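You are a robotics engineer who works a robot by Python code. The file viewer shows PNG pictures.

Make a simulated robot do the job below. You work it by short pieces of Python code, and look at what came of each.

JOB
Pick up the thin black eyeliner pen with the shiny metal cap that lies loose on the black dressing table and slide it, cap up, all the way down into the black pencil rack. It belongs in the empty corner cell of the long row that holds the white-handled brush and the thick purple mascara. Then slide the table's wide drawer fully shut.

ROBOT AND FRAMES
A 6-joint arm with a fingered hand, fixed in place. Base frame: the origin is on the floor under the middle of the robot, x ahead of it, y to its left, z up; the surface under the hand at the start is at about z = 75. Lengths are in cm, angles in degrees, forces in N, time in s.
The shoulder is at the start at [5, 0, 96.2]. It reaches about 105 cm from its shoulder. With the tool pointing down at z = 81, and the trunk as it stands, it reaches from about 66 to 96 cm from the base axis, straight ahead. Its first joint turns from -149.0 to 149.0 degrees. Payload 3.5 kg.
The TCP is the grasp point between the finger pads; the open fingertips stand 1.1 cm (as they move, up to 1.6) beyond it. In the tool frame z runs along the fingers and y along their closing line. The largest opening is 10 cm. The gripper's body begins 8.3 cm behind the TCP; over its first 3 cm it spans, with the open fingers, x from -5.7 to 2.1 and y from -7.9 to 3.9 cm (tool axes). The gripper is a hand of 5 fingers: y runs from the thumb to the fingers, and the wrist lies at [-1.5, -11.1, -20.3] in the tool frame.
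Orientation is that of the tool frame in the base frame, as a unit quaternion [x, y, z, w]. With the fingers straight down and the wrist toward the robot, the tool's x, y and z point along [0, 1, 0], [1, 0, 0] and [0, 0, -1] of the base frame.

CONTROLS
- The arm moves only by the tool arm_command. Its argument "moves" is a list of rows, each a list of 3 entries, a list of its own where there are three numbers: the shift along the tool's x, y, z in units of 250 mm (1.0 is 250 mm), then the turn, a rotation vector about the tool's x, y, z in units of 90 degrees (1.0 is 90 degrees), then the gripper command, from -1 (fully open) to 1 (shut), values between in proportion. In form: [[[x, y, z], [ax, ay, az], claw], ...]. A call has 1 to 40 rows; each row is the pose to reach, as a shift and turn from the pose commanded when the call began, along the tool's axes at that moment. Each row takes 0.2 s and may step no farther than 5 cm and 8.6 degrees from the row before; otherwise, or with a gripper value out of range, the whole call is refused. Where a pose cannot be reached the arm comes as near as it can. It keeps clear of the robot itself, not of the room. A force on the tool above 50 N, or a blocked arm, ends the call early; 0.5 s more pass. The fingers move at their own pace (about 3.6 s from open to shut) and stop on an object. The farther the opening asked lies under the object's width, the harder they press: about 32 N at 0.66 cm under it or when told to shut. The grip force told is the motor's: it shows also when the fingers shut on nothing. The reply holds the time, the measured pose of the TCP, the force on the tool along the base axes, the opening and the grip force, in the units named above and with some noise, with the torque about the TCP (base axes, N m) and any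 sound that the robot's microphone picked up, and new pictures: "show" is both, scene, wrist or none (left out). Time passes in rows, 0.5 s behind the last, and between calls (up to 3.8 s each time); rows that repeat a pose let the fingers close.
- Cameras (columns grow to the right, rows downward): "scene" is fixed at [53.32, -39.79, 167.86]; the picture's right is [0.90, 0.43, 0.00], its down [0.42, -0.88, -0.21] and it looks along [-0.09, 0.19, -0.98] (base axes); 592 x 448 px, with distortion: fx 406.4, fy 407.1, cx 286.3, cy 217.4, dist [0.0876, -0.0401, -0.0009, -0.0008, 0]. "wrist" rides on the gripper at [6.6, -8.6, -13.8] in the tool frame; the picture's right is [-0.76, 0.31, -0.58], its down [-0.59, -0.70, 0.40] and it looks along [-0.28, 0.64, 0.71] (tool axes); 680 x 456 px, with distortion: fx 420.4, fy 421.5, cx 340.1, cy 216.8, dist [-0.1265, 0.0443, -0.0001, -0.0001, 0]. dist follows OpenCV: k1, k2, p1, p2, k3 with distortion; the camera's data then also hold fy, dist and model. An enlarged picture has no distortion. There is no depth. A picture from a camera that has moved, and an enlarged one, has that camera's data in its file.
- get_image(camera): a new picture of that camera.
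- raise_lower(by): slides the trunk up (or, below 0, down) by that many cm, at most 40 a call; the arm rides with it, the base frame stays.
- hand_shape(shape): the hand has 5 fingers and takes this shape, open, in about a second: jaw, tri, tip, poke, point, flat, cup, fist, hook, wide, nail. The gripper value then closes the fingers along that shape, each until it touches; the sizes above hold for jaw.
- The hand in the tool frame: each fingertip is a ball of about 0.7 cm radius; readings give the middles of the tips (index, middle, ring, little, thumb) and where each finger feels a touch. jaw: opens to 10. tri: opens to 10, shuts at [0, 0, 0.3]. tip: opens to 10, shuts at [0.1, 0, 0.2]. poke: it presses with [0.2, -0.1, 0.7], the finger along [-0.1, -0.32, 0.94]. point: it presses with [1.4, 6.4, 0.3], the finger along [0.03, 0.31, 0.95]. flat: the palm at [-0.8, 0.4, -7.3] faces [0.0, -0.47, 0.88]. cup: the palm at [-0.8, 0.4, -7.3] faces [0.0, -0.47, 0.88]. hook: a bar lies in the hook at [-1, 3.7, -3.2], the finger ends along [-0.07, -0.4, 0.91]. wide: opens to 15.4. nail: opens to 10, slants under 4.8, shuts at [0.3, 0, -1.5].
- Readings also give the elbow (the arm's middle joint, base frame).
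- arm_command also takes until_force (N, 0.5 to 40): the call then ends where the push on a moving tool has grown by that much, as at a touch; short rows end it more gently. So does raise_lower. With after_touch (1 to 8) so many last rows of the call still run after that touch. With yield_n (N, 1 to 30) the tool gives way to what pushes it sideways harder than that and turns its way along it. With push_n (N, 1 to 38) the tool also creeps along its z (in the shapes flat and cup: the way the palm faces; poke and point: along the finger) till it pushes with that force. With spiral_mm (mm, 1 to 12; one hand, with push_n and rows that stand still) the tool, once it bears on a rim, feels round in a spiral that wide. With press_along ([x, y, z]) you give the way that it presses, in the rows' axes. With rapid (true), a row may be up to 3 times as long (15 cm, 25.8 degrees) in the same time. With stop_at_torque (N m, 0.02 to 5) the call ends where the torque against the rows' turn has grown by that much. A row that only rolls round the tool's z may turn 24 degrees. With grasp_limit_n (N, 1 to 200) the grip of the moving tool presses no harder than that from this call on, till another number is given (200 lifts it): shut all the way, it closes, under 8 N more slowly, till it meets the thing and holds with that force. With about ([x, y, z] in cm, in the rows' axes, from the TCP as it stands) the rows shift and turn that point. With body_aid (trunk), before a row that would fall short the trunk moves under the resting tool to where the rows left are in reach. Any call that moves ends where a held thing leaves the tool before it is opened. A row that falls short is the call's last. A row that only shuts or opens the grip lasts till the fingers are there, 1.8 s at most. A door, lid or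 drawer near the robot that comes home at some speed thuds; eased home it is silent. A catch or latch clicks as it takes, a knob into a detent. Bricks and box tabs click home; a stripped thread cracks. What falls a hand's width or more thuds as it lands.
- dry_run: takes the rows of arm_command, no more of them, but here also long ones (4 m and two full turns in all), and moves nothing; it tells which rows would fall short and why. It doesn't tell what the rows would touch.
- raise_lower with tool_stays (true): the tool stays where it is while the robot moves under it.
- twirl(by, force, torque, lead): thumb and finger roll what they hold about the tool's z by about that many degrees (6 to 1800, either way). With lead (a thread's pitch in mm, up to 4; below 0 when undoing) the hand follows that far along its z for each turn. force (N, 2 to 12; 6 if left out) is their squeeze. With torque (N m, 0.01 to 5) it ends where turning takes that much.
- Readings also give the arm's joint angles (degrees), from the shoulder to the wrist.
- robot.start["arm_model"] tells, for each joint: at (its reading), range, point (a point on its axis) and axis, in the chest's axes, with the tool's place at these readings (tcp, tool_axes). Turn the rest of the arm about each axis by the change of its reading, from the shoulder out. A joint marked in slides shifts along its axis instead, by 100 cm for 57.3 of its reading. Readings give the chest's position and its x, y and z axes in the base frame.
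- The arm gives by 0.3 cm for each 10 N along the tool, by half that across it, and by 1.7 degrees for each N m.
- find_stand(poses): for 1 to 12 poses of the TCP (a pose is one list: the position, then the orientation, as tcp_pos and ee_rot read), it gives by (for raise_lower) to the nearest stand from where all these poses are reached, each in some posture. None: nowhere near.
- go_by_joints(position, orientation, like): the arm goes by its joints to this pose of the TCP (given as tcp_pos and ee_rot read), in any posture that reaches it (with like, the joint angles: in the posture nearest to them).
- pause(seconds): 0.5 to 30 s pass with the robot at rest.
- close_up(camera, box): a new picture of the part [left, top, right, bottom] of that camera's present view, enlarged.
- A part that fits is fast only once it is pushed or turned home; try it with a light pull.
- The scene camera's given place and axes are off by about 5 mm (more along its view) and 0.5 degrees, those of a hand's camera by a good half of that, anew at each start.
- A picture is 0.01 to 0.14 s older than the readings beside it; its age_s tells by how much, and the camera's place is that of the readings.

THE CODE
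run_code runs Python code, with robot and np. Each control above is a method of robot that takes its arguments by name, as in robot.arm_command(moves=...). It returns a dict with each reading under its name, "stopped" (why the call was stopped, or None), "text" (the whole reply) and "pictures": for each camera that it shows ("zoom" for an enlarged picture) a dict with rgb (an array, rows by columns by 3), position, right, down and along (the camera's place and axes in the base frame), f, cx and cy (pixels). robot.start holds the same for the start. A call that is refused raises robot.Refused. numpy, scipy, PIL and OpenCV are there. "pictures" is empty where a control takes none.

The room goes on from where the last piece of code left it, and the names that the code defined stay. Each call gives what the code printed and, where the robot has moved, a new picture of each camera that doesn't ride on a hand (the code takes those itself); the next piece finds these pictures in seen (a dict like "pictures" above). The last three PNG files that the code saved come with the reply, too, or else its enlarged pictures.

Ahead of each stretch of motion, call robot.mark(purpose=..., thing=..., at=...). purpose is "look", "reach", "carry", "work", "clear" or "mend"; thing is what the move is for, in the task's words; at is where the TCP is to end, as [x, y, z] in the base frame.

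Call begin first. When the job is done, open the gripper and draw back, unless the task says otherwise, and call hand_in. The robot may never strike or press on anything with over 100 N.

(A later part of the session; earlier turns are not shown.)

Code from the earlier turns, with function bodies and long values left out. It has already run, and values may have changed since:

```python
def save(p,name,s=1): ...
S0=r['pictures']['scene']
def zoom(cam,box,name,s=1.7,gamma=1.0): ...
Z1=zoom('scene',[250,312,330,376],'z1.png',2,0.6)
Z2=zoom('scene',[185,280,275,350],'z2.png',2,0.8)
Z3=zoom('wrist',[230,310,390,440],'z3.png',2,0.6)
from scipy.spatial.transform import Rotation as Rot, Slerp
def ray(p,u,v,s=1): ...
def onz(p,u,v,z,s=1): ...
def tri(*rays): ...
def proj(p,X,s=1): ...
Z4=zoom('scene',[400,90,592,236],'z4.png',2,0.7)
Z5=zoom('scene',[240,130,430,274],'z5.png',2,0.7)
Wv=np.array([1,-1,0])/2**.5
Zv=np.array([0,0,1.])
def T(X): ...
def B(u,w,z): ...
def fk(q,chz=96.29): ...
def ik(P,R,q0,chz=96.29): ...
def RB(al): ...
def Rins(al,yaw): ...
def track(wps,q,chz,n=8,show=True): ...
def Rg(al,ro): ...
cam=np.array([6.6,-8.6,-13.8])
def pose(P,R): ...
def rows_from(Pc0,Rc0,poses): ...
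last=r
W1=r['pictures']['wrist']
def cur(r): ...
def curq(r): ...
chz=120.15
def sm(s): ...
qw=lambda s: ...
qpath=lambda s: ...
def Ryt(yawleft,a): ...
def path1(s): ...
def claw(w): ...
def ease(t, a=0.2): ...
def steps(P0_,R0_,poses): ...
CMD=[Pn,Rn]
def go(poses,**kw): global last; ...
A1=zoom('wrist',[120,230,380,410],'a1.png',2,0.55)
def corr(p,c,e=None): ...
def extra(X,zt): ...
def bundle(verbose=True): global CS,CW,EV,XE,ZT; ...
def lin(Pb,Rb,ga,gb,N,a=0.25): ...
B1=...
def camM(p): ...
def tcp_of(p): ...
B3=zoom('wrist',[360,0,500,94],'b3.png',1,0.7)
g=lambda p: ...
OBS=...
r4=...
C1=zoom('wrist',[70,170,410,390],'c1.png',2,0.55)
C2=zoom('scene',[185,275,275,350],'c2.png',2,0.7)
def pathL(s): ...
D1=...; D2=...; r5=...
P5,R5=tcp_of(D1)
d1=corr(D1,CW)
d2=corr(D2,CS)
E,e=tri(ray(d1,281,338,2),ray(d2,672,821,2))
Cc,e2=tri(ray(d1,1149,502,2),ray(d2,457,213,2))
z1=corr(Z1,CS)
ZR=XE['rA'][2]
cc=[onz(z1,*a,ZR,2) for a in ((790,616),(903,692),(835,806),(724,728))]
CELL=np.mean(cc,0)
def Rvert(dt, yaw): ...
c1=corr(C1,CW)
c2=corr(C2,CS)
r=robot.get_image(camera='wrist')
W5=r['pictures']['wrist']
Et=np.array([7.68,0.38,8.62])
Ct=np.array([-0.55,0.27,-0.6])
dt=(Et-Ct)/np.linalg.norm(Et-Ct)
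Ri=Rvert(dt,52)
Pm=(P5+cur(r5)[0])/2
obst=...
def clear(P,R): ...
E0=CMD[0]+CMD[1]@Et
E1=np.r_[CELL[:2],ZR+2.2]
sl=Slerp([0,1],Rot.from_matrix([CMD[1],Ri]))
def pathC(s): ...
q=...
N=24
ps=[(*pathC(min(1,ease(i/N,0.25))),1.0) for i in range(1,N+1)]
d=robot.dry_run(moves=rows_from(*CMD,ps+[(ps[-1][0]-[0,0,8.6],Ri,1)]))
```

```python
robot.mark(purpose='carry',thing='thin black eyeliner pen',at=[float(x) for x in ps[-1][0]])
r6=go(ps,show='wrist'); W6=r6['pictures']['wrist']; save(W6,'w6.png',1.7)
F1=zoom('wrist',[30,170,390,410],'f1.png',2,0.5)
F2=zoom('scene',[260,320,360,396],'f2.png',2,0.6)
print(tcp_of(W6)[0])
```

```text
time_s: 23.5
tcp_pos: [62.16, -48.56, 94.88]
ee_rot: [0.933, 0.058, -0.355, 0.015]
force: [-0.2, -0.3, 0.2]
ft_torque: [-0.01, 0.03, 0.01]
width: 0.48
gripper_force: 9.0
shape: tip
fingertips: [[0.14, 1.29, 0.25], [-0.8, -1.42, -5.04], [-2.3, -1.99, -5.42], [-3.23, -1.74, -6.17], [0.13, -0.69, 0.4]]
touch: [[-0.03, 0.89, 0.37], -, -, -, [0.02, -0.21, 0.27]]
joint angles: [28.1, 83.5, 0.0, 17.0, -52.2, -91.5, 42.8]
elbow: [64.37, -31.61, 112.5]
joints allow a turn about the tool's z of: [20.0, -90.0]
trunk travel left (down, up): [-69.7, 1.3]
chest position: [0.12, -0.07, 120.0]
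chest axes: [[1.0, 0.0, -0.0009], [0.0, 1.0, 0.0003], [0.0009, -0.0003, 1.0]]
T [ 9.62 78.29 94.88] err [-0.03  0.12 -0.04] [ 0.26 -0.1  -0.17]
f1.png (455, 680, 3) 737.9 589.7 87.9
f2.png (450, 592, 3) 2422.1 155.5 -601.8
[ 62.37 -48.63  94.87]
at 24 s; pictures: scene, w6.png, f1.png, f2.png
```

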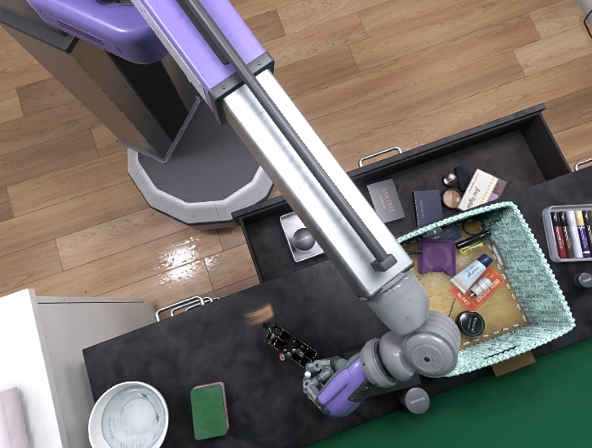

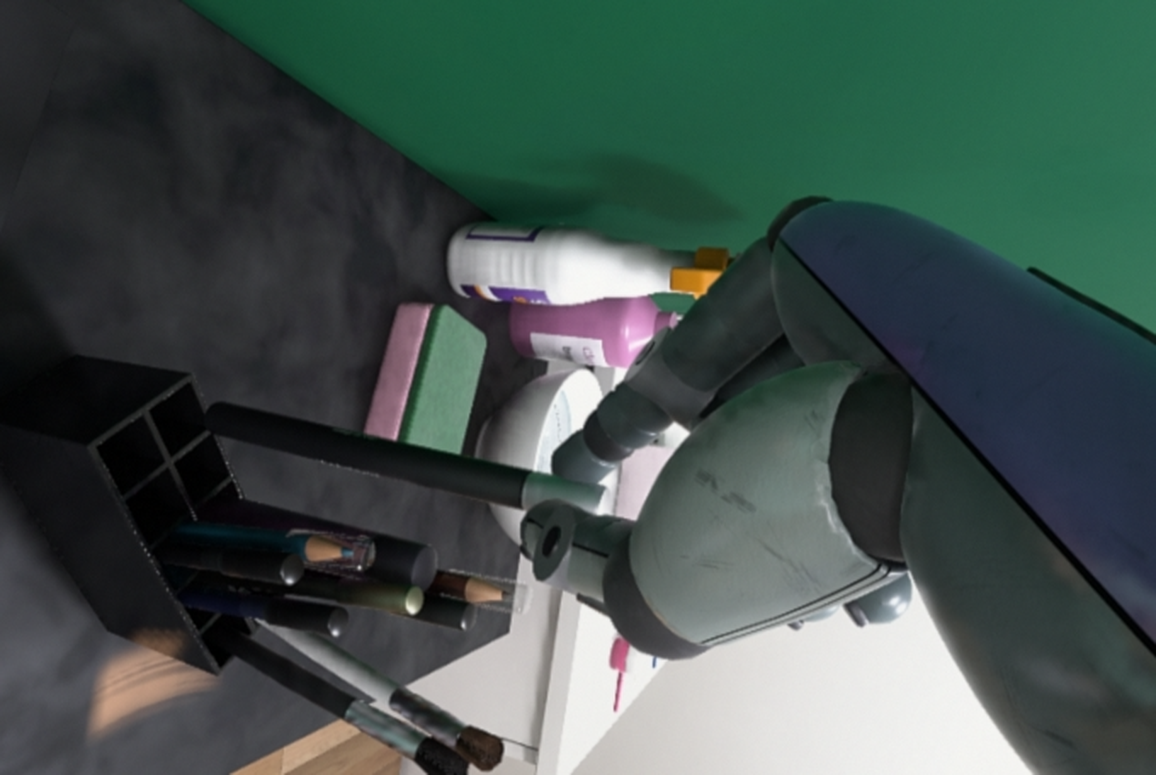

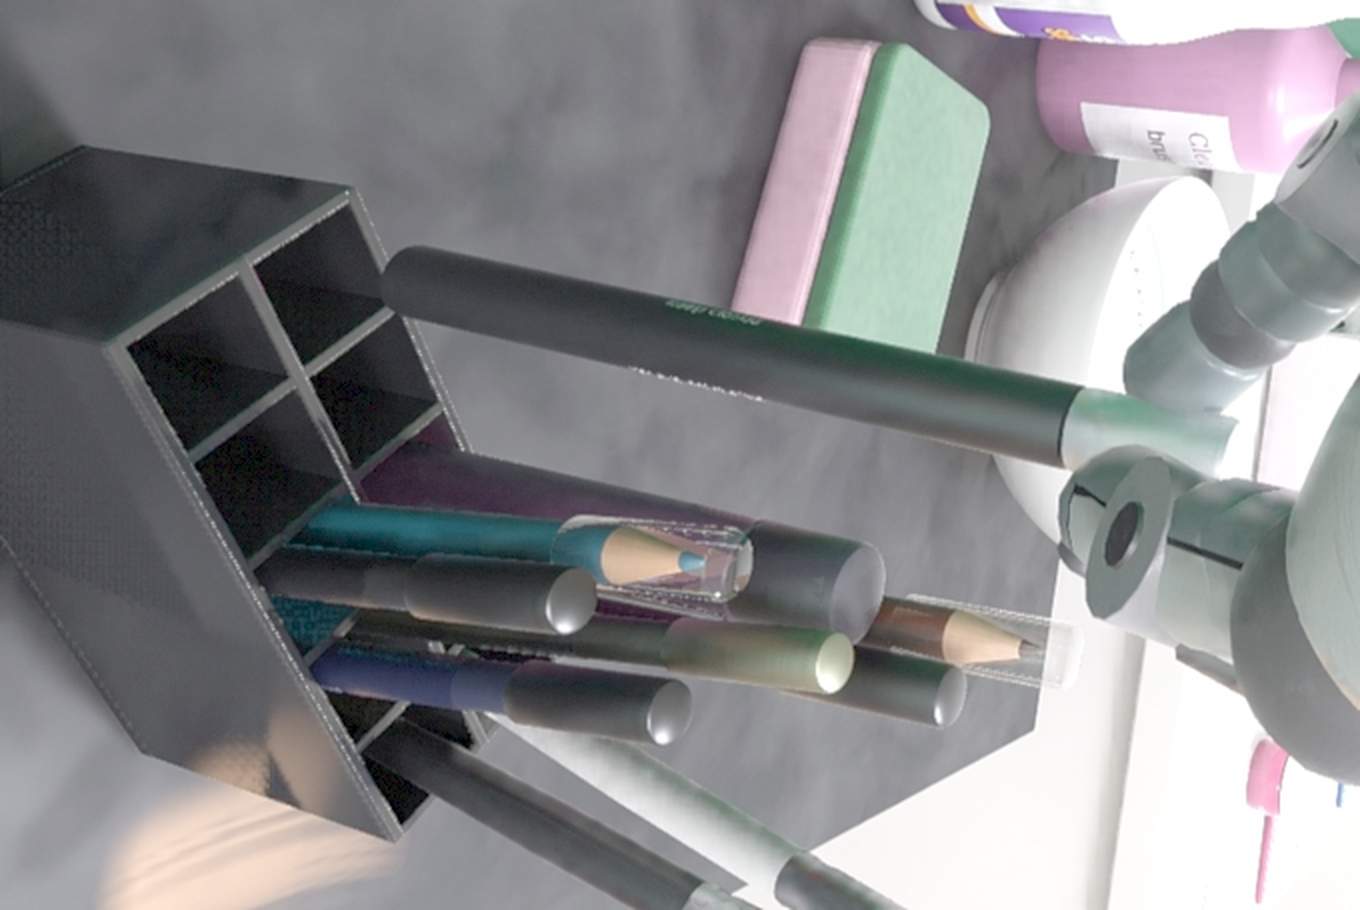

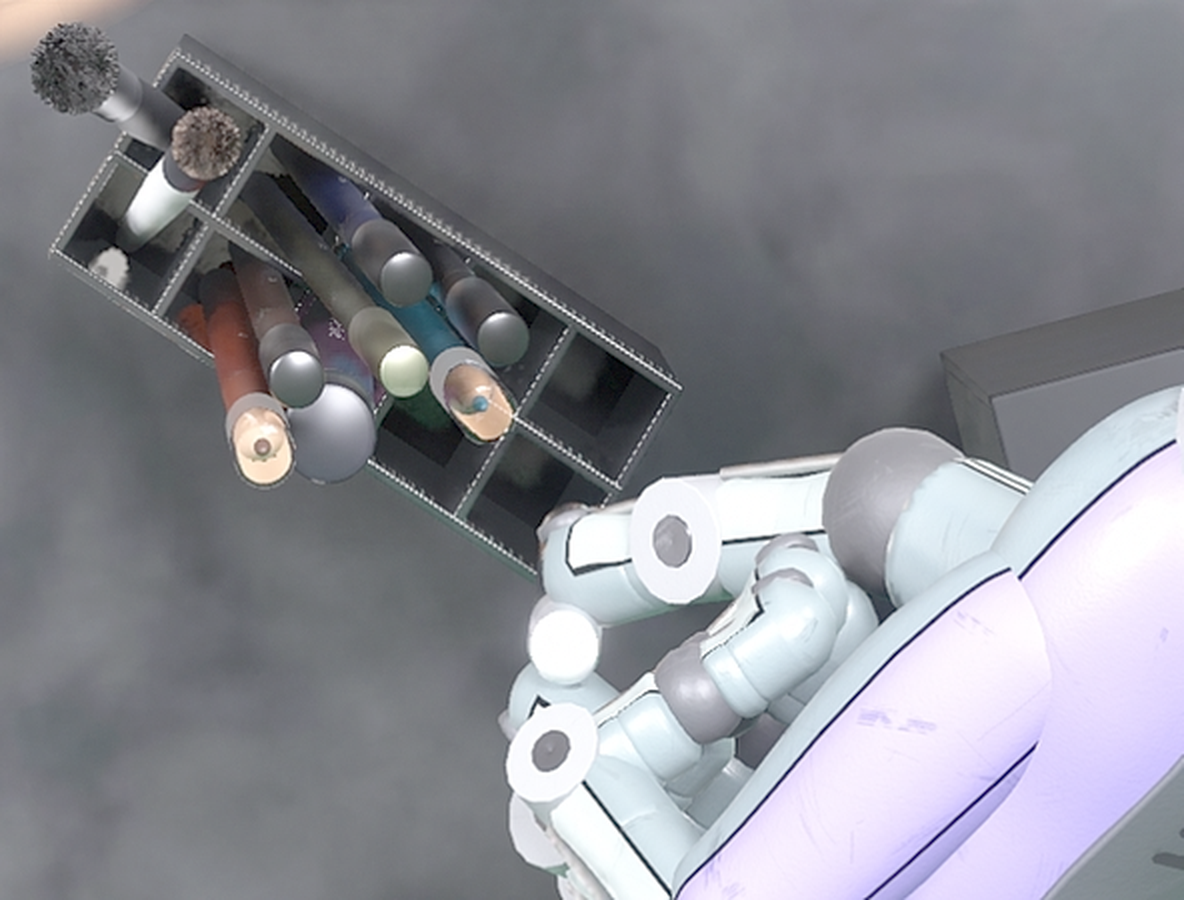

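```python
OBS+=[('rA',6,F1,105,343,2,2),('rD',6,F1,353,186,2,2),('rB',6,F1,395,843,2,3),('rBb',6,F1,139,750,2,3),
      ('bk','s',Z1,772,510,2,3),('bk',0,Z3,1008,280,2,5),('bk',6,F1,571,600,2,3),('gr','s',Z1,650,548,2,2),('gr',6,F1,834,661,2,2),
      ('teal','s',Z1,752,603,2,3),('teal',6,F1,728,564,2,4),('masc','s',Z1,560,625,2,4),('masc',6,F1,857,592,2,4),
      ('cap6','s',F2,564,646,2,2),('cap6',6,F1,1229,457,2,6)]
bundle(); print(EV[6])
f1=corr(F1,CW,EV[6]); z1=corr(Z1,CS); ZR=XE['rA'][2]
CELL=np.mean([onz(z1,*a,ZR,2) for a in ((790,616),(903,692),(835,806),(724,728))],0)
CELLw=np.mean([onz(f1,*a,ZR,2) for a in ((252,266),(346,204),(391,302),(303,364))],0); print(CELL,CELLw)
F3=zoom('wrist',[70,200,190,280],'f3.png',2,0.5)
o,d=ray(f1,409,282,2)
ts=np.linspace(15,35,4001); Xs=o+ts[:,None]*d; L=np.linalg.norm(Xs-XE['cap6'],axis=1); Eb=Xs[np.argmin(abs(L-12.4))]
print('bottom',Eb,'top',XE['cap6'],'off',Eb-CELL)
```

```text
cost 13.15177548918018 CS [ 0.32  0.05 -0.88 -0.27 -0.08  0.06] CW [-0.08 -0.05  0.25 -0.11  0.08 -0.21] +- [0.07 0.07 0.09 0.11 0.13 0.13] zt 74.86 0.07
rA [ 63.69 -46.17  81.05] [12.39 77.68 81.05] [0.07 0.07 0.06]
rAb [ 63.7  -46.15  74.86] [12.41 77.68 74.86] [0.07 0.07 0.08]
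rBb [ 53.3  -44.81  74.83] [ 6.   69.37 74.83] [0.05 0.06 0.08]
rB [ 53.28 -44.78  81.04] [ 6.01 69.34 81.04] [0.05 0.05 0.06]
rC [ 52.74 -48.89  81.06] [ 2.72 71.86 81.06] [0.05 0.06 0.07]
rCb [ 52.75 -48.89  74.86] [ 2.72 71.87 74.86] [0.05 0.06 0.08]
rD [ 63.16 -50.22  81.06] [ 9.15 80.17 81.06] [0.07 0.07 0.06]
k [ 45.02 -49.05  75.88] [-2.84 66.52 75.88] [0.04 0.05 0.08]
d [ 43.99 -48.01  75.88] [-2.84 65.05 75.88] [0.04 0.05 0.08]
tc [ 17.85 -67.56  74.8 ] [-35.15  60.39  74.8 ] [0.13 0.13 0.1 ]
wc [  3.11 -60.26  79.77] [-40.41  44.81  79.77] [0.2  0.14 0.15]
wcb [  3.11 -60.25  77.46] [-40.41  44.8   77.46] [0.2  0.14 0.16]
box [ 73.85 -50.68  82.81] [16.39 88.06 82.81] [0.2  0.17 0.35]
pe [ 48.09 -52.34  75.39] [-3.01 71.02 75.39] [0.05 0.07 0.08]
i2 [ 38.88 -46.35  85.84] [-5.28 60.26 85.84] [0.05 0.05 0.06]
t2 [ 42.47 -42.88  85.88] [-0.29 60.35 85.88] [0.05 0.05 0.06]
i3 [ 38.51 -45.68  77.98] [-5.07 59.53 77.98] [0.05 0.05 0.05]
t3 [ 41.31 -42.72  78.  ] [-0.99 59.42 78.  ] [0.05 0.05 0.06]
ce [ 39.27 -43.59  75.54] [-3.05 58.59 75.54] [0.07 0.07 0.22]
bk [ 60.08 -46.28  86.96] [ 9.76 75.2  86.96] [0.07 0.06 0.07]
gr [ 58.61 -47.15  90.05] [ 8.1  74.78 90.05] [0.07 0.06 0.07]
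teal [ 60.17 -47.3   88.84] [ 9.1  75.99 88.84] [0.07 0.07 0.09]
masc [ 58.   -48.57  89.39] [ 6.67 75.36 89.39] [0.08 0.07 0.09]
cap6 [ 61.95 -49.08  95.48] [ 9.1  78.51 95.48] [0.08 0.07 0.1 ]
[('d', 's', [-1.3, -0.4]), ('i3', 3, [0.2, -1.3])]
[-0.01  0.    0.02 -0.    0.05  0.  ]
[ 62.21 -48.99  81.05] [ 62.18 -49.01  81.05]
f3.png (455, 680, 3) 2166.7 1466.1 102.0
bottom [ 62.64 -48.96  83.1 ] top [ 61.95 -49.08  95.48] off [0.43 0.04 2.04]
at 24 s; pictures: f3.png
```

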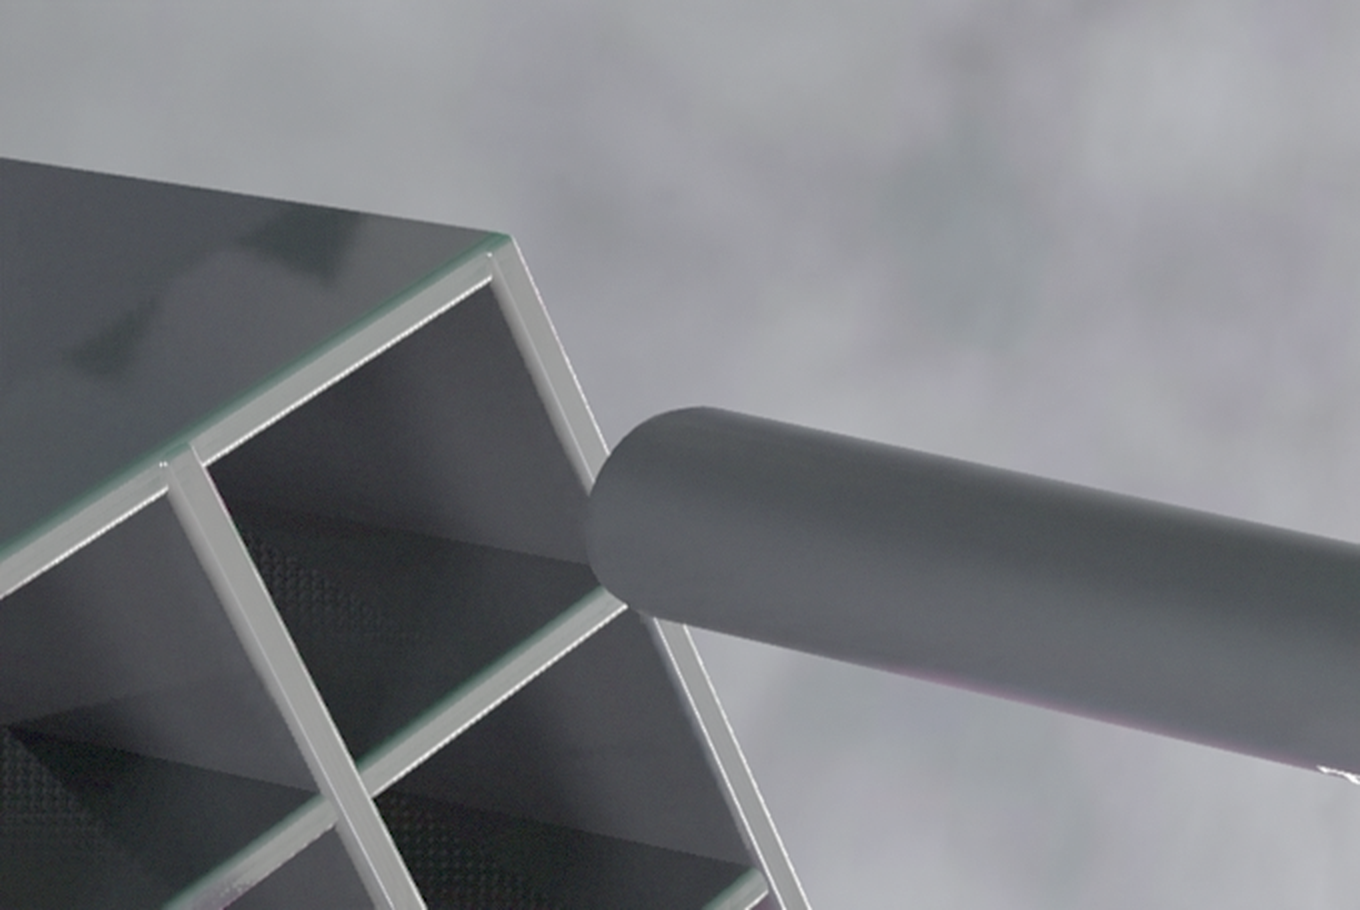

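```python
P6,R6=tcp_of(W6); print('in tool',R6.T@(Eb-P6),R6.T@(XE['cap6']-P6))
dv=(Eb-XE['cap6']); dv/=np.linalg.norm(dv); rv=np.cross(dv,-Zv); dR=Rot.from_rotvec(rv).as_matrix()
Eg=np.r_[(CELL[:2]+CELLw[:2])/2,ZR+0.35]
Pt=Eg+dR@(CMD[0]-Eb); Rt=dR@CMD[1]; print(Pt,np.degrees(rv),ik(Pt-[0,0,6.6],Rt,curq(last),chz))
robot.mark(purpose='carry',thing='thin black eyeliner pen',at=[float(x) for x in Pt])
r7=go(lin(Pt,Rt,1,1,5),show='wrist'); W7=r7['pictures']['wrist']
G1=zoom('wrist',[70,200,190,280],'g1.png',2,0.5)
G2=zoom('scene',[270,330,350,390],'g2.png',2,0.6)
```

```text
in tool [7.99 0.51 8.65] [-0.75  0.39 -0.14]
[ 62.4  -48.61  93.24] [-0.57  3.21  0.  ] [ 27.49  77.06  18.42 -54.39 -89.8   46.39]
time_s: 24.8
tcp_pos: [62.26, -48.45, 93.24]
ee_rot: [0.921, 0.057, -0.384, 0.021]
force: [0.9, -0.1, 0.1]
ft_torque: [0.01, 0.03, 0.02]
width: 0.48
gripper_force: 8.4
shape: tip
fingertips: [[0.14, 1.29, 0.25], [-0.8, -1.42, -5.04], [-2.3, -1.99, -5.42], [-3.23, -1.74, -6.17], [0.13, -0.69, 0.4]]
touch: [[-0.05, 0.9, 0.39], -, -, -, [-0.03, -0.1, 0.33]]
joint angles: [27.4, 81.7, 0.0, 17.6, -54.6, -92.6, 42.6]
elbow: [65.45, -31.48, 110.1]
joints allow a turn about the tool's z of: [20.0, -90.0]
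trunk travel left (down, up): [-69.7, 1.3]
chest position: [0.13, -0.08, 120.0]
chest axes: [[1.0, 0.0, -0.001], [0.0, 1.0, 0.0003], [0.001, -0.0003, 1.0]]
T [ 9.77 78.28 93.24] err [-0.14  0.16  0.  ] [-0.08  0.23 -0.01]
g1.png (455, 680, 3) 2166.7 1466.1 102.0
g2.png (450, 592, 3) 3030.1 120.6 -824.8
at 25 s; pictures: scene, g1.png, g2.png
```

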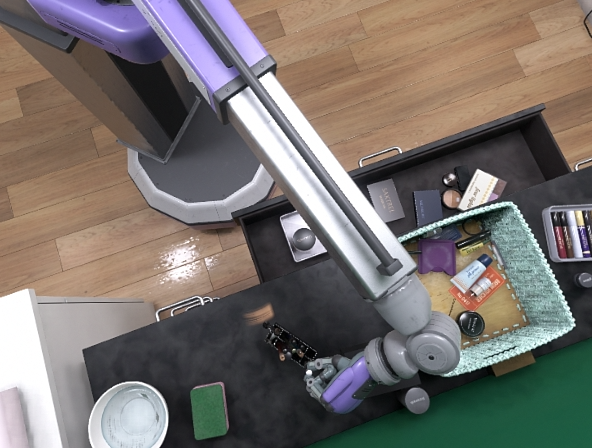

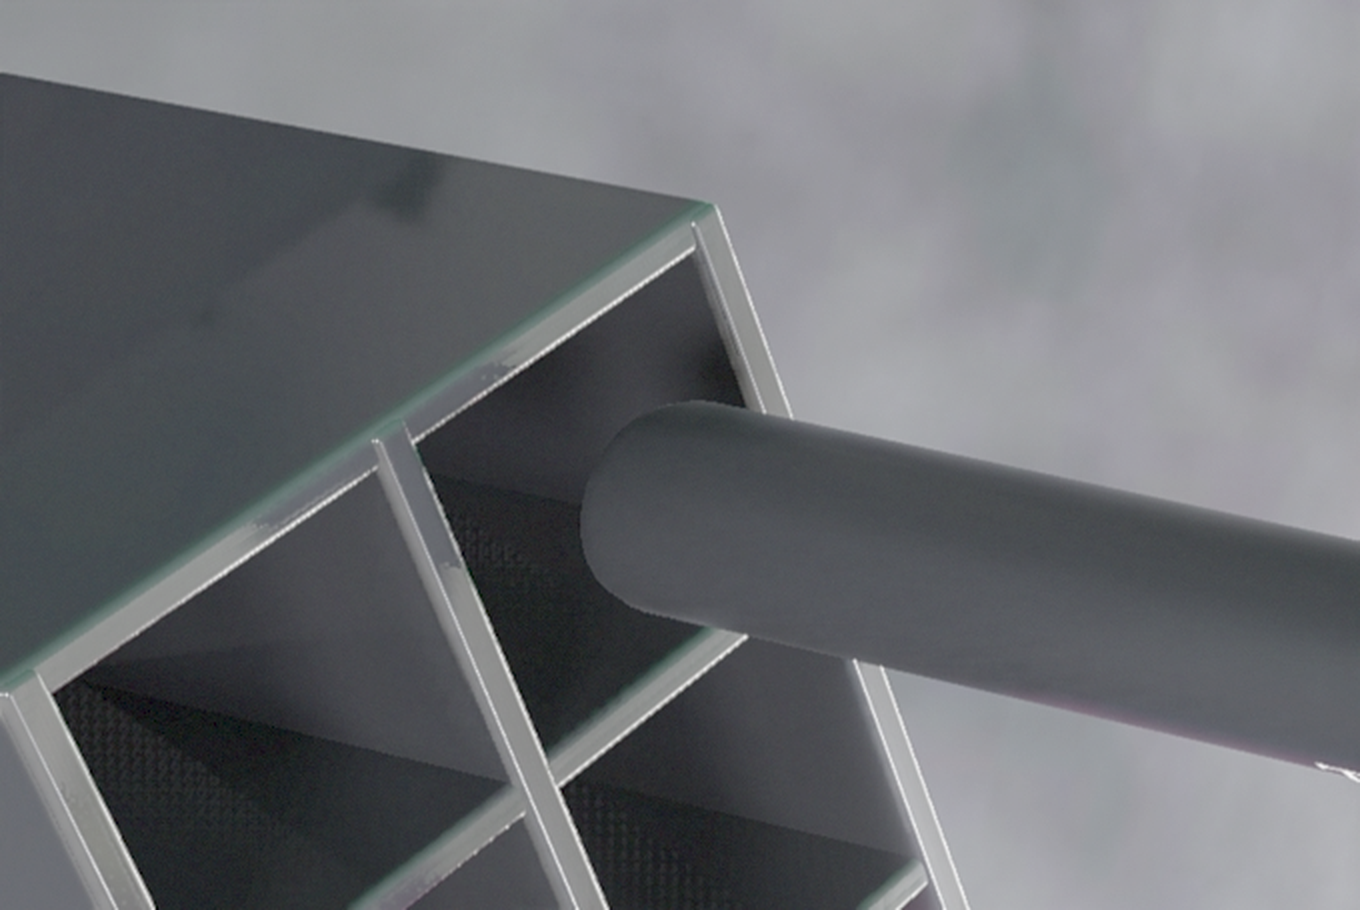

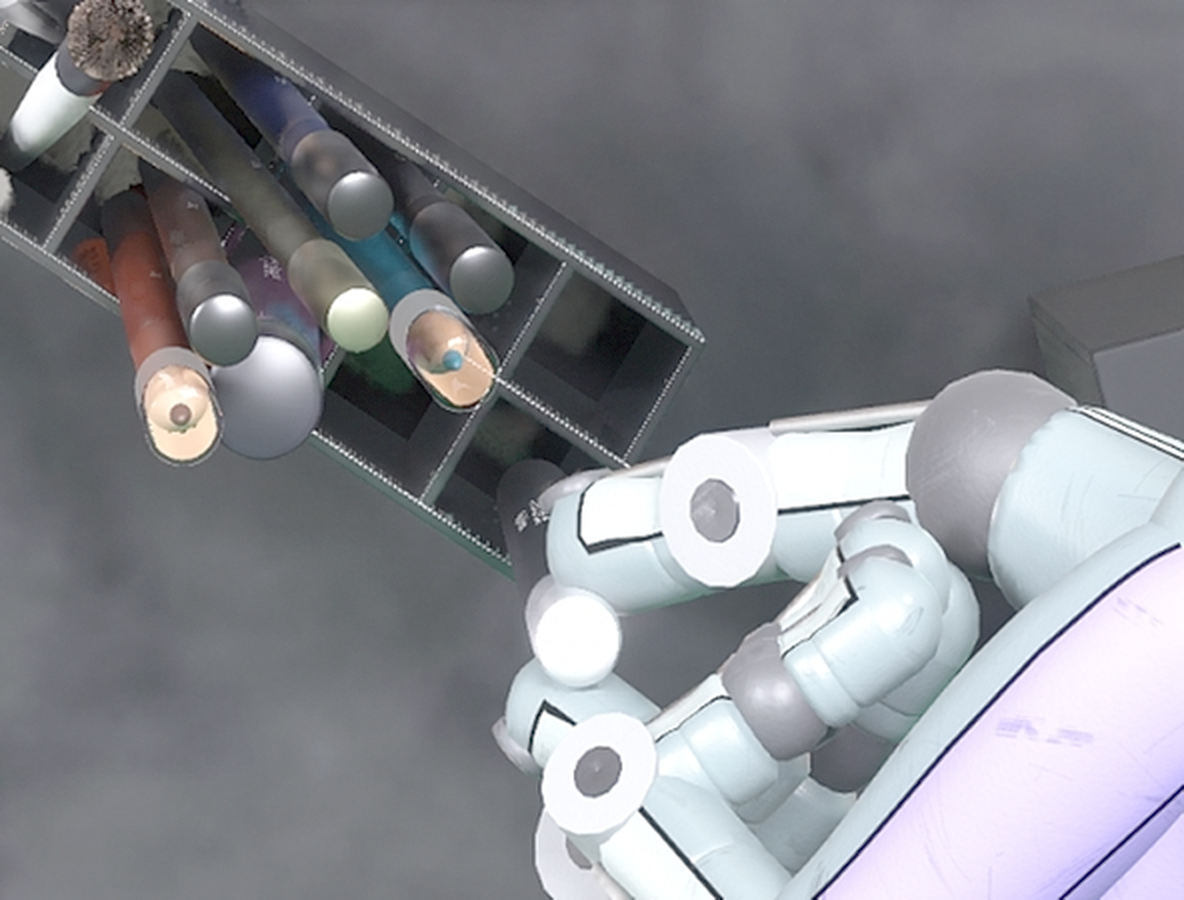

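```python
dz=[0.3,0.8,1.3,1.8,2.3,2.8,3.3,3.8,4.3,4.8,5.2,5.5,5.75,5.95,6.15,6.3,6.45,6.6,6.75]
ps=[(CMD[0]+[0,-0.05*min(1,z),-z],CMD[1],1.0) for z in dz]
d=robot.dry_run(moves=rows_from(*CMD,ps)); print(d['text'])
if 'every row is in reach' in d['text']:
    robot.mark(purpose='carry',thing='thin black eyeliner pen',at=[float(x) for x in CMD[0]-[0,0,6.3]])
    r8=go(ps,until_force=2.0,show='wrist'); W8=r8['pictures']['wrist']
    H1=zoom('wrist',[90,170,450,410],'h1.png',2,0.5)
    H2=zoom('scene',[270,330,350,390],'h2.png',2,0.6)
```

```text
every row is in reach
fingertips at the last pose, as now bent (base frame): [[62.4, -49.9, 86.1], [65.1, -46.8, 90.5], [64.4, -46.4, 91.9], [64.3, -46.7, 93.1], [62.2, -47.9, 86.2]]
time_s: 28.9
tcp_pos: [62.41, -48.64, 86.99]
ee_rot: [0.921, 0.057, -0.384, 0.021]
force: [-0.8, 0.8, 2.1]
ft_torque: [0.0, 0.01, 0.02]
width: 0.62
gripper_force: 5.5
shape: tip
fingertips: [[0.05, 1.37, 0.27], [-1.01, -1.47, -4.66], [-2.29, -1.89, -5.2], [-3.18, -1.7, -6.02], [0.0, -0.72, 0.34]]
touch: [[-0.03, 0.92, 0.41], -, -, -, [-0.03, -0.19, 0.36]]
joint angles: [27.5, 77.3, 0.0, 18.3, -54.5, -90.0, 46.2]
elbow: [65.76, -31.79, 104.56]
joints allow a turn about the tool's z of: [10.0, -90.0]
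trunk travel left (down, up): [-69.6, 1.4]
chest position: [0.12, -0.06, 120.0]
chest axes: [[1.0, 0.0, -0.0009], [0.0, 1.0, 0.0002], [0.0009, -0.0002, 1.0]]
stopped in row 18: the force on the tool changed by as much as was asked; the commanded pose now lies on the row's line, as far along as the tool got
T [ 9.74 78.52 86.99] err [0.01 0.02 0.5 ] [-0.08  0.23 -0.01]
h1.png (455, 680, 3) 751.0 476.7 87.5
h2.png (450, 592, 3) 3030.1 120.6 -824.8
at 29 s; pictures: scene, h1.png, h2.png
```

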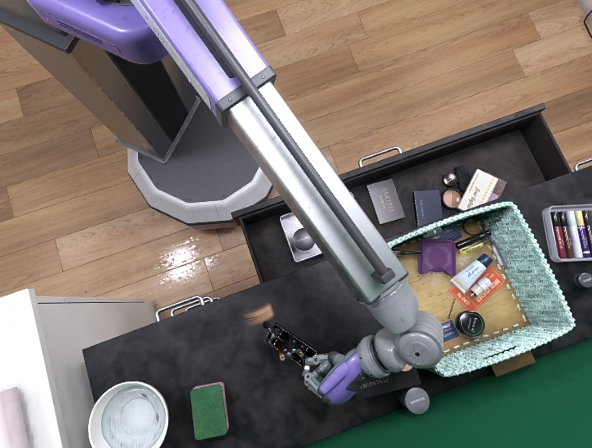

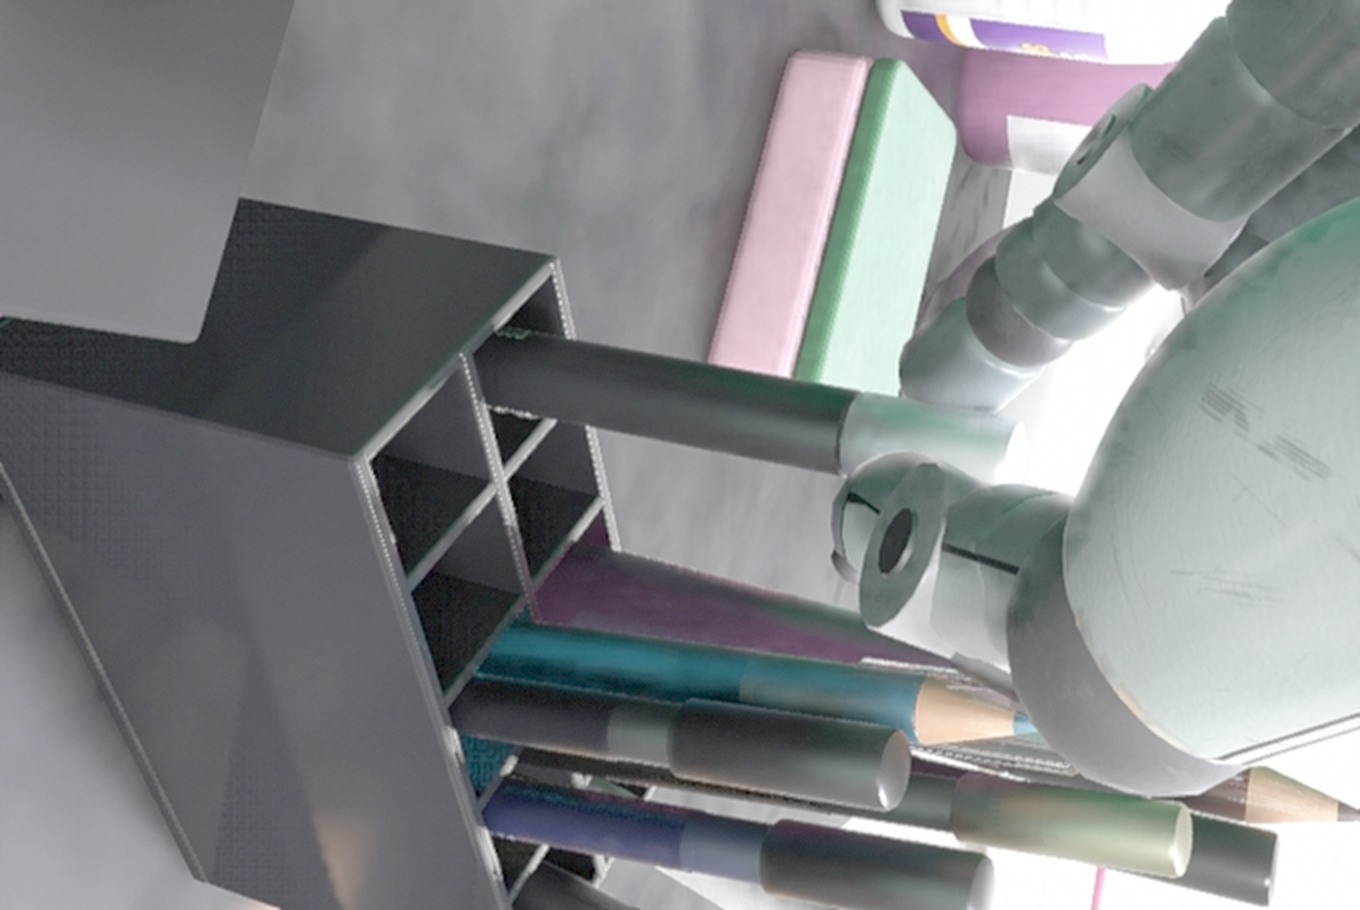

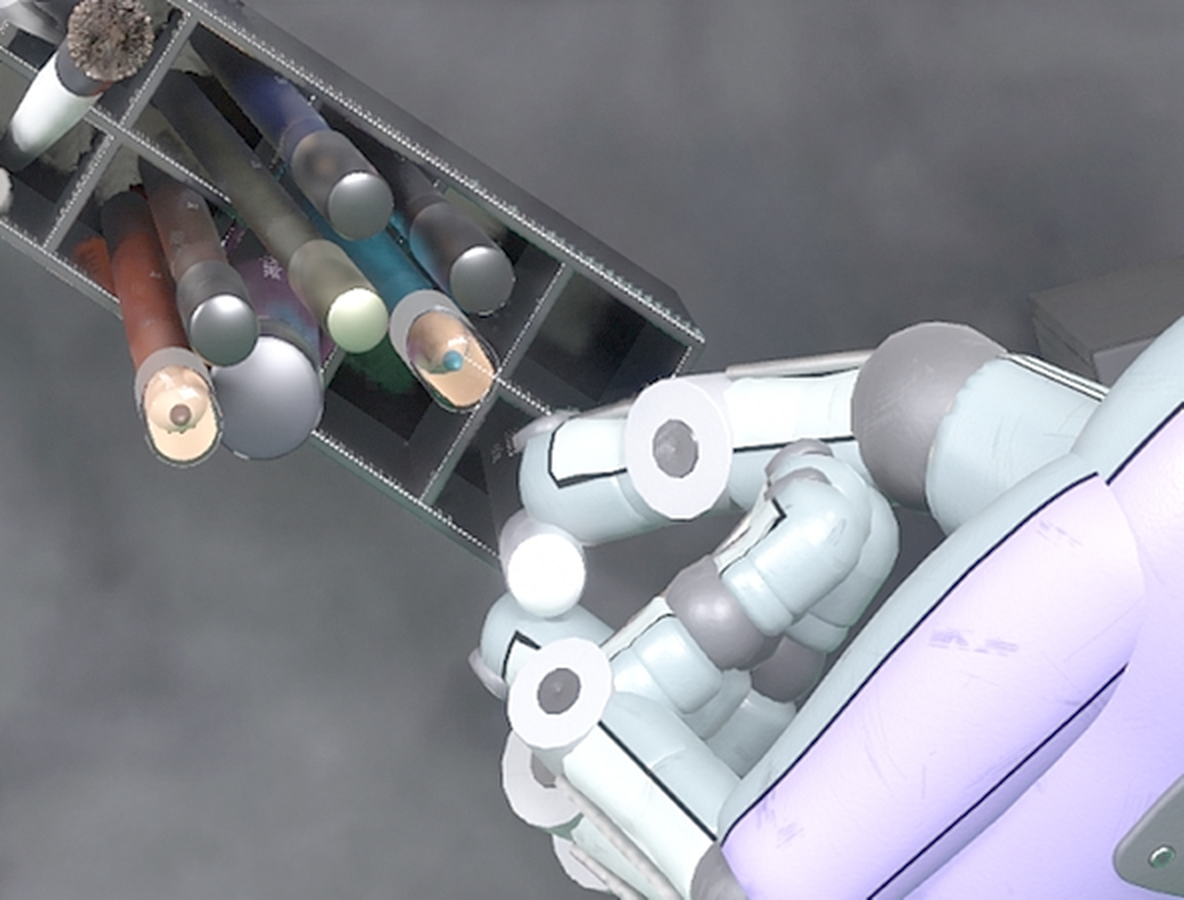

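```python
z4=corr(Z4,CS); z5=corr(Z5,CS); s0=corr(S0,CS)
print('drawer',T(onz(z4,877,92,72.6,2)),T(onz(z4,892,122,72.6,2)),T(onz(z5,90,462,72.6,2)),T(onz(z5,1184,85,72.6,2)))
print('handle',T(onz(z5,755,190,67.5,2)),T(onz(z5,985,110,67.5,2)))
# drawer depth from its inner vertical corner
top=onz(z4,852,160,71.3,2); o,d=ray(z4,738,249,2); print('floor corner',T(top),T(tri((top,Zv),(o,d))[0]))
# side drawer handle's foot seen from two wrist poses
print('side handle foot',T(tri(ray(corr(B1,CW,EV[3]),1091,413,2),ray(corr(C1,CW),1168,462,2))[0]), 'knee',T(tri(ray(corr(A1,CW,EV[2]),1140,520,2),ray(corr(Z2,CS),200,228,2))[0]))
b3=corr(B3,CW,EV[3]); o,d=ray(b3,331,313); print('top underside',T(tri((XE['tc'],Zv),(o,d))[0]))
Pc_,Rc_=cur(last)
for a in (25,35,45):
  for yw in (0,15,30):
    R=Ryt(yw,a)
    q1=track([(Pc_,Rc_),(B(35,36,68.5),R)],curq(last),chz,n=14,show=False); q2=track([(B(35,36,68.5),R),(B(35,61.5,68.5),R)],q1,chz,n=6,show=False)
    print(a,yw,q1,q2,np.degrees(Rot.from_matrix(R@Rc_.T).magnitude()).round())
```

```text
drawer [86.13 41.63 72.6 ] [86.11 43.02 72.6 ] [10.17 41.63 72.6 ] [56.29 41.69 72.6 ]
handle [40.05 38.63 67.5 ] [50.44 38.6  67.5 ]
floor corner [84.82 43.67 71.3 ] [84.84 43.73 62.57]
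side handle foot [-9.75 60.68 66.72] knee [-9.68 57.86 68.02]
top underside [-35.15  60.39  72.58]
25 0 [-27.47  45.24   8.55 -60.63 -90.84 213.21] [ -2.55  52.49  14.2  -75.63 -76.06 199.6 ] 118.0
25 15 [-28.24  41.32   6.3  -70.98 -80.36 212.78] [ -0.44  49.75  11.79 -86.67 -62.49 200.28] 114.0
25 30 [-26.7   36.91   4.25 -84.42 -69.25 214.9 ] [   3.69   47.2     9.87 -101.89  -48.42  204.61] 112.0
35 0 [-25.6   47.69   7.49 -54.87 -87.16 204.26] [ -1.44  55.02  13.6  -67.56 -74.05 188.71] 110.0
35 15 [-26.35  44.06   5.28 -64.53 -76.52 202.21] [  0.4   52.54  11.24 -76.79 -60.38 186.75] 105.0
35 30 [-24.99  39.96   3.23 -76.81 -64.86 202.44] [  4.04  50.21   9.31 -88.85 -45.66 187.35] 102.0
45 0 [-23.15  50.2    6.72 -48.7  -84.61 194.56] [ -0.01  57.58  13.38 -59.23 -73.71 177.43] 101.0
45 15 [-23.93  46.97   4.61 -57.42 -74.16 190.66] [  1.46  55.42  11.11 -66.52 -60.51 172.72] 96.0
45 30 [-22.87  43.32   2.61 -67.99 -62.39 188.52] [  4.48  53.35   9.21 -74.9  -46.01 169.12] 92.0
at 29 s; pictures: none, as the robot has not moved
```

```python
g0=claw(2.3)
Pup=CMD[0]+np.array([0.6,0.1,6.5])
ps=[(CMD[0],CMD[1],g0)]+lin(Pup,CMD[1],g0,g0,7,a=0.35)
d=robot.dry_run(moves=rows_from(*CMD,ps)); print(d['text'])
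if 'every row is in reach' in d['text']:
    robot.mark(purpose='clear',thing='thin black eyeliner pen',at=[float(x) for x in Pup])
    r9=go(ps,show='wrist'); W9=r9['pictures']['wrist']
    I1=zoom('wrist',[30,170,390,410],'i1.png',2,0.5)
    I2=zoom('scene',[270,330,350,390],'i2.png',2,0.6)
```

```text
every row is in reach
fingertips at the last pose, as now bent (base frame): [[63.1, -49.9, 93.2], [65.4, -46.7, 97.3], [64.8, -46.4, 98.8], [64.8, -46.6, 100.0], [62.7, -47.8, 93.2]]
time_s: 31.9
tcp_pos: [63.02, -48.44, 93.45]
ee_rot: [0.922, 0.057, -0.383, 0.02]
force: [-0.3, 0.0, -0.2]
ft_torque: [0.01, 0.01, -0.01]
width: 2.24
gripper_force: 0.0
shape: tip
fingertips: [[0.07, 1.9, 0.42], [-0.94, -1.2, -3.22], [-2.33, -1.73, -4.11], [-3.38, -1.6, -4.87], [0.02, -1.89, 0.29]]
joint angles: [27.2, 81.9, 0.0, 17.9, -54.5, -92.9, 42.5]
elbow: [65.79, -31.31, 110.38]
joints allow a turn about the tool's z of: [10.0, -90.0]
trunk travel left (down, up): [-69.6, 1.4]
chest position: [0.13, -0.07, 120.0]
chest axes: [[1.0, 0.0, -0.001], [0.0, 1.0, 0.0003], [0.001, -0.0003, 1.0]]
T [10.31 78.81 93.45] err [ 0.01  0.1  -0.04] [ 0.11 -0.14 -0.05]
i1.png (455, 680, 3) 737.9 589.7 87.9
i2.png (450, 592, 3) 3030.1 120.6 -824.8
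at 32 s; pictures: scene, i1.png, i2.png
```

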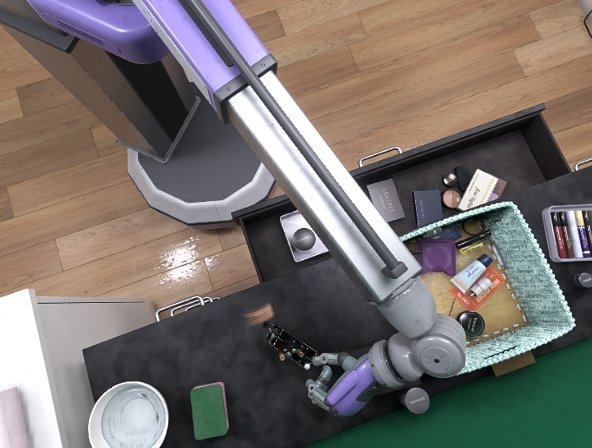

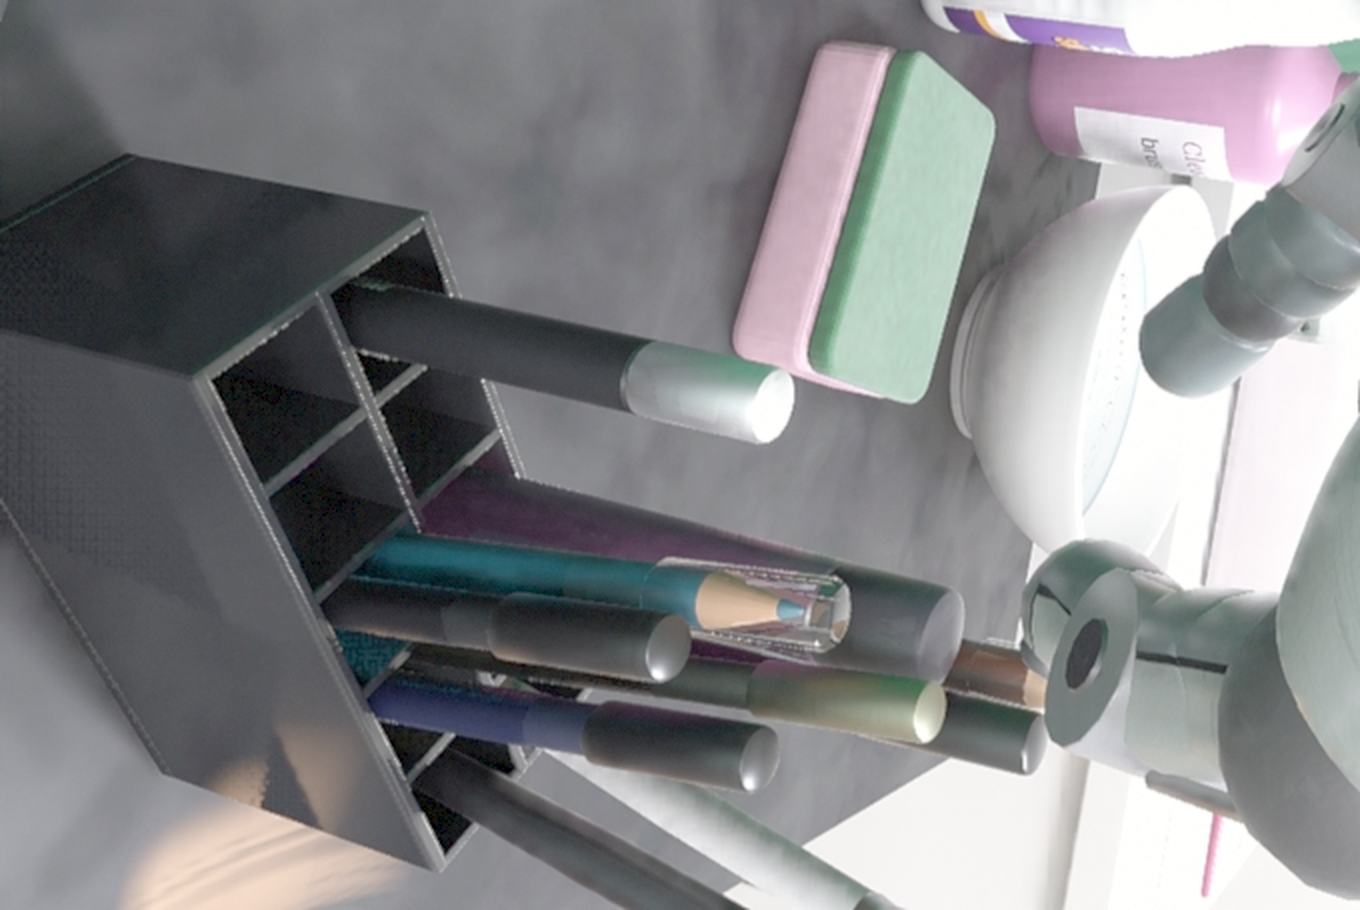

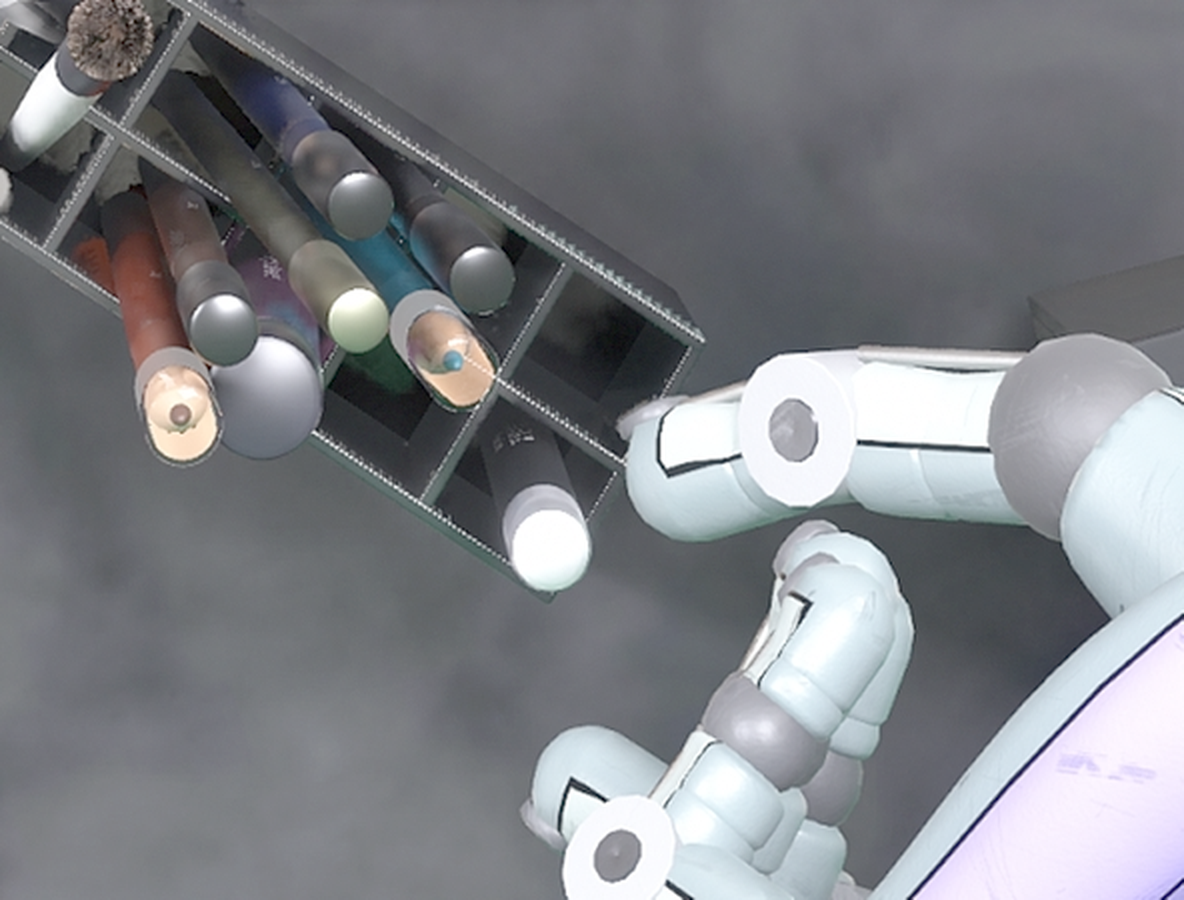

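```python
print('pen top',tri(ray(corr(I1,CW),770,405,2),ray(corr(I2,CS),550,550,2)))
def Rf(a):
    a=np.radians(a); z=np.cos(a)*Wv-np.sin(a)*Zv; y=np.sin(a)*Wv+np.cos(a)*Zv; return np.c_[np.cross(y,z),y,z]
RF=Rf(72); kc=np.array([-1.4,3.3,-4.9])
Pd=B(45.2,34.6,67.0)-RF@kc; print(T(Pd))
Ps,Rs=CMD[0].copy(),CMD[1].copy()
sl=Slerp([0,1],Rot.from_matrix([Rs,RF]))
def pathD(s):
    c1_=Ps+B(12,-14,1.5); c2_=Pd+B(-6,1,22)
    P=(1-s)**3*Ps+3*(1-s)**2*s*c1_+3*(1-s)*s*s*c2_+s**3*Pd
    return P,sl(s).as_matrix()
boxes={'basket':([30,60,75],[66,90,88]),'table':([-35,60.3,70],[130,97,75]),'drawer':([4,41.6,60],[86,61,72.7]),'handle':([39.5,38,66],[51,41.6,68]),'box':([14,78,75],[31,90,86]),'rack':([3,66,75],[10.5,79.5,90])}
hp=np.array([[x,y,z] for x in (-5.8,-1.5,2.8) for y,z in ((4,-7),(3.5,-2.5),(0,-0.9),(-5.3,-5),(-7.9,-11))]+[cam+[1.5,0,1.5],cam])
q=curq(last)
for s in np.linspace(0,1,13):
    P,R=pathD(s); q=ik(P,R,q,chz); pts=np.array([T(P+R@c) for c in hp])
    cl={n:float(np.linalg.norm(np.maximum(np.maximum(np.array(a)-pts,pts-np.array(b)),0),axis=1).min().round(1)) for n,(a,b) in boxes.items()}
    n=min(cl,key=cl.get); print(round(s,2),T(P),q,n,cl[n])
track([(Pd,RF),(Pd+Wv*24,RF)],q,chz,n=4)
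N=24
ps=[(*pathD(min(1,ease(i/N,0.25))),g0) for i in range(1,N+1)]
d=robot.dry_run(moves=rows_from(*CMD,ps+[(Pd+Wv*24,RF,g0)])); print(d['text'],steps(*CMD,ps))
```

```text
pen top (array([ 62.17, -48.86,  87.49]), [0.01, 0.01])
[46.6  32.98 61.32]
0.0 [10.23 78.88 93.49] [ 27.21  81.93  18.02 -54.6  -92.99  42.47] rack 3.0
0.08 [13.35 75.05 93.59] [ 24.29  82.17  15.35 -52.56 -90.29  44.58] rack 5.4
0.17 [16.68 70.69 93.16] [ 20.78  81.86  12.59 -50.74 -87.59  47.48] rack 7.4
0.25 [20.13 65.94 92.19] [ 16.63  80.93   9.9  -49.28 -84.82  51.3 ] basket 7.3
0.33 [23.66 60.98 90.71] [ 11.82  79.27   7.41 -48.3  -81.93  56.16] basket 4.3
0.42 [27.19 55.96 88.71] [  6.35  76.81   5.29 -47.93 -78.85  62.16] basket 2.1
0.5 [30.67 51.05 86.22] [  0.35  73.52   3.67 -48.31 -75.58  69.28] basket 4.7
0.58 [34.01 46.41 83.23] [ -5.94  69.5    2.68 -49.56 -72.15  77.4 ] basket 9.3
0.67 [37.17 42.21 79.77] [-12.17  64.92   2.38 -51.78 -68.64  86.26] drawer 7.3
0.75 [40.07 38.6  75.84] [-17.91  60.04   2.77 -55.05 -65.14  95.52] drawer 4.4
0.83 [42.66 35.75 71.45] [-22.73  55.08   3.81 -59.52 -61.69 104.91] drawer 3.1
0.92 [44.85 33.82 66.6 ] [-26.24  50.17   5.39 -65.36 -58.33 114.32] handle 2.2
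1.0 [46.6  32.98 61.32] [-28.13  45.4    7.46 -72.87 -55.09 123.82] handle 2.8
   [-20.88  46.75   8.33 -75.83 -50.43 120.43] 
   [-14.38  48.43   9.5  -77.79 -46.13 116.77] 
   [ -8.64  50.31  10.94 -78.73 -42.25 112.87] 
   [ -3.63  52.28  12.63 -78.72 -38.8  108.73] 

would fall short: row 23, 24 (row 23: the arm would meet the robot's body; short by 0.3 cm and 0.0 degrees; another posture of the arm reaches the last pose; with body_aid the robot looks for a place from which the rows are in reach)
fingertips at the last pose, as now bent (base frame): [[74.7, -8.6, 61.6], [71.2, -6.4, 64.1], [69.6, -6.9, 64.8], [68.9, -7.4, 65.6], [72.1, -6.0, 60.5]] (np.float64(4.340645794517011), np.float64(3.6244160236816882))
at 32 s; pictures: scene
```

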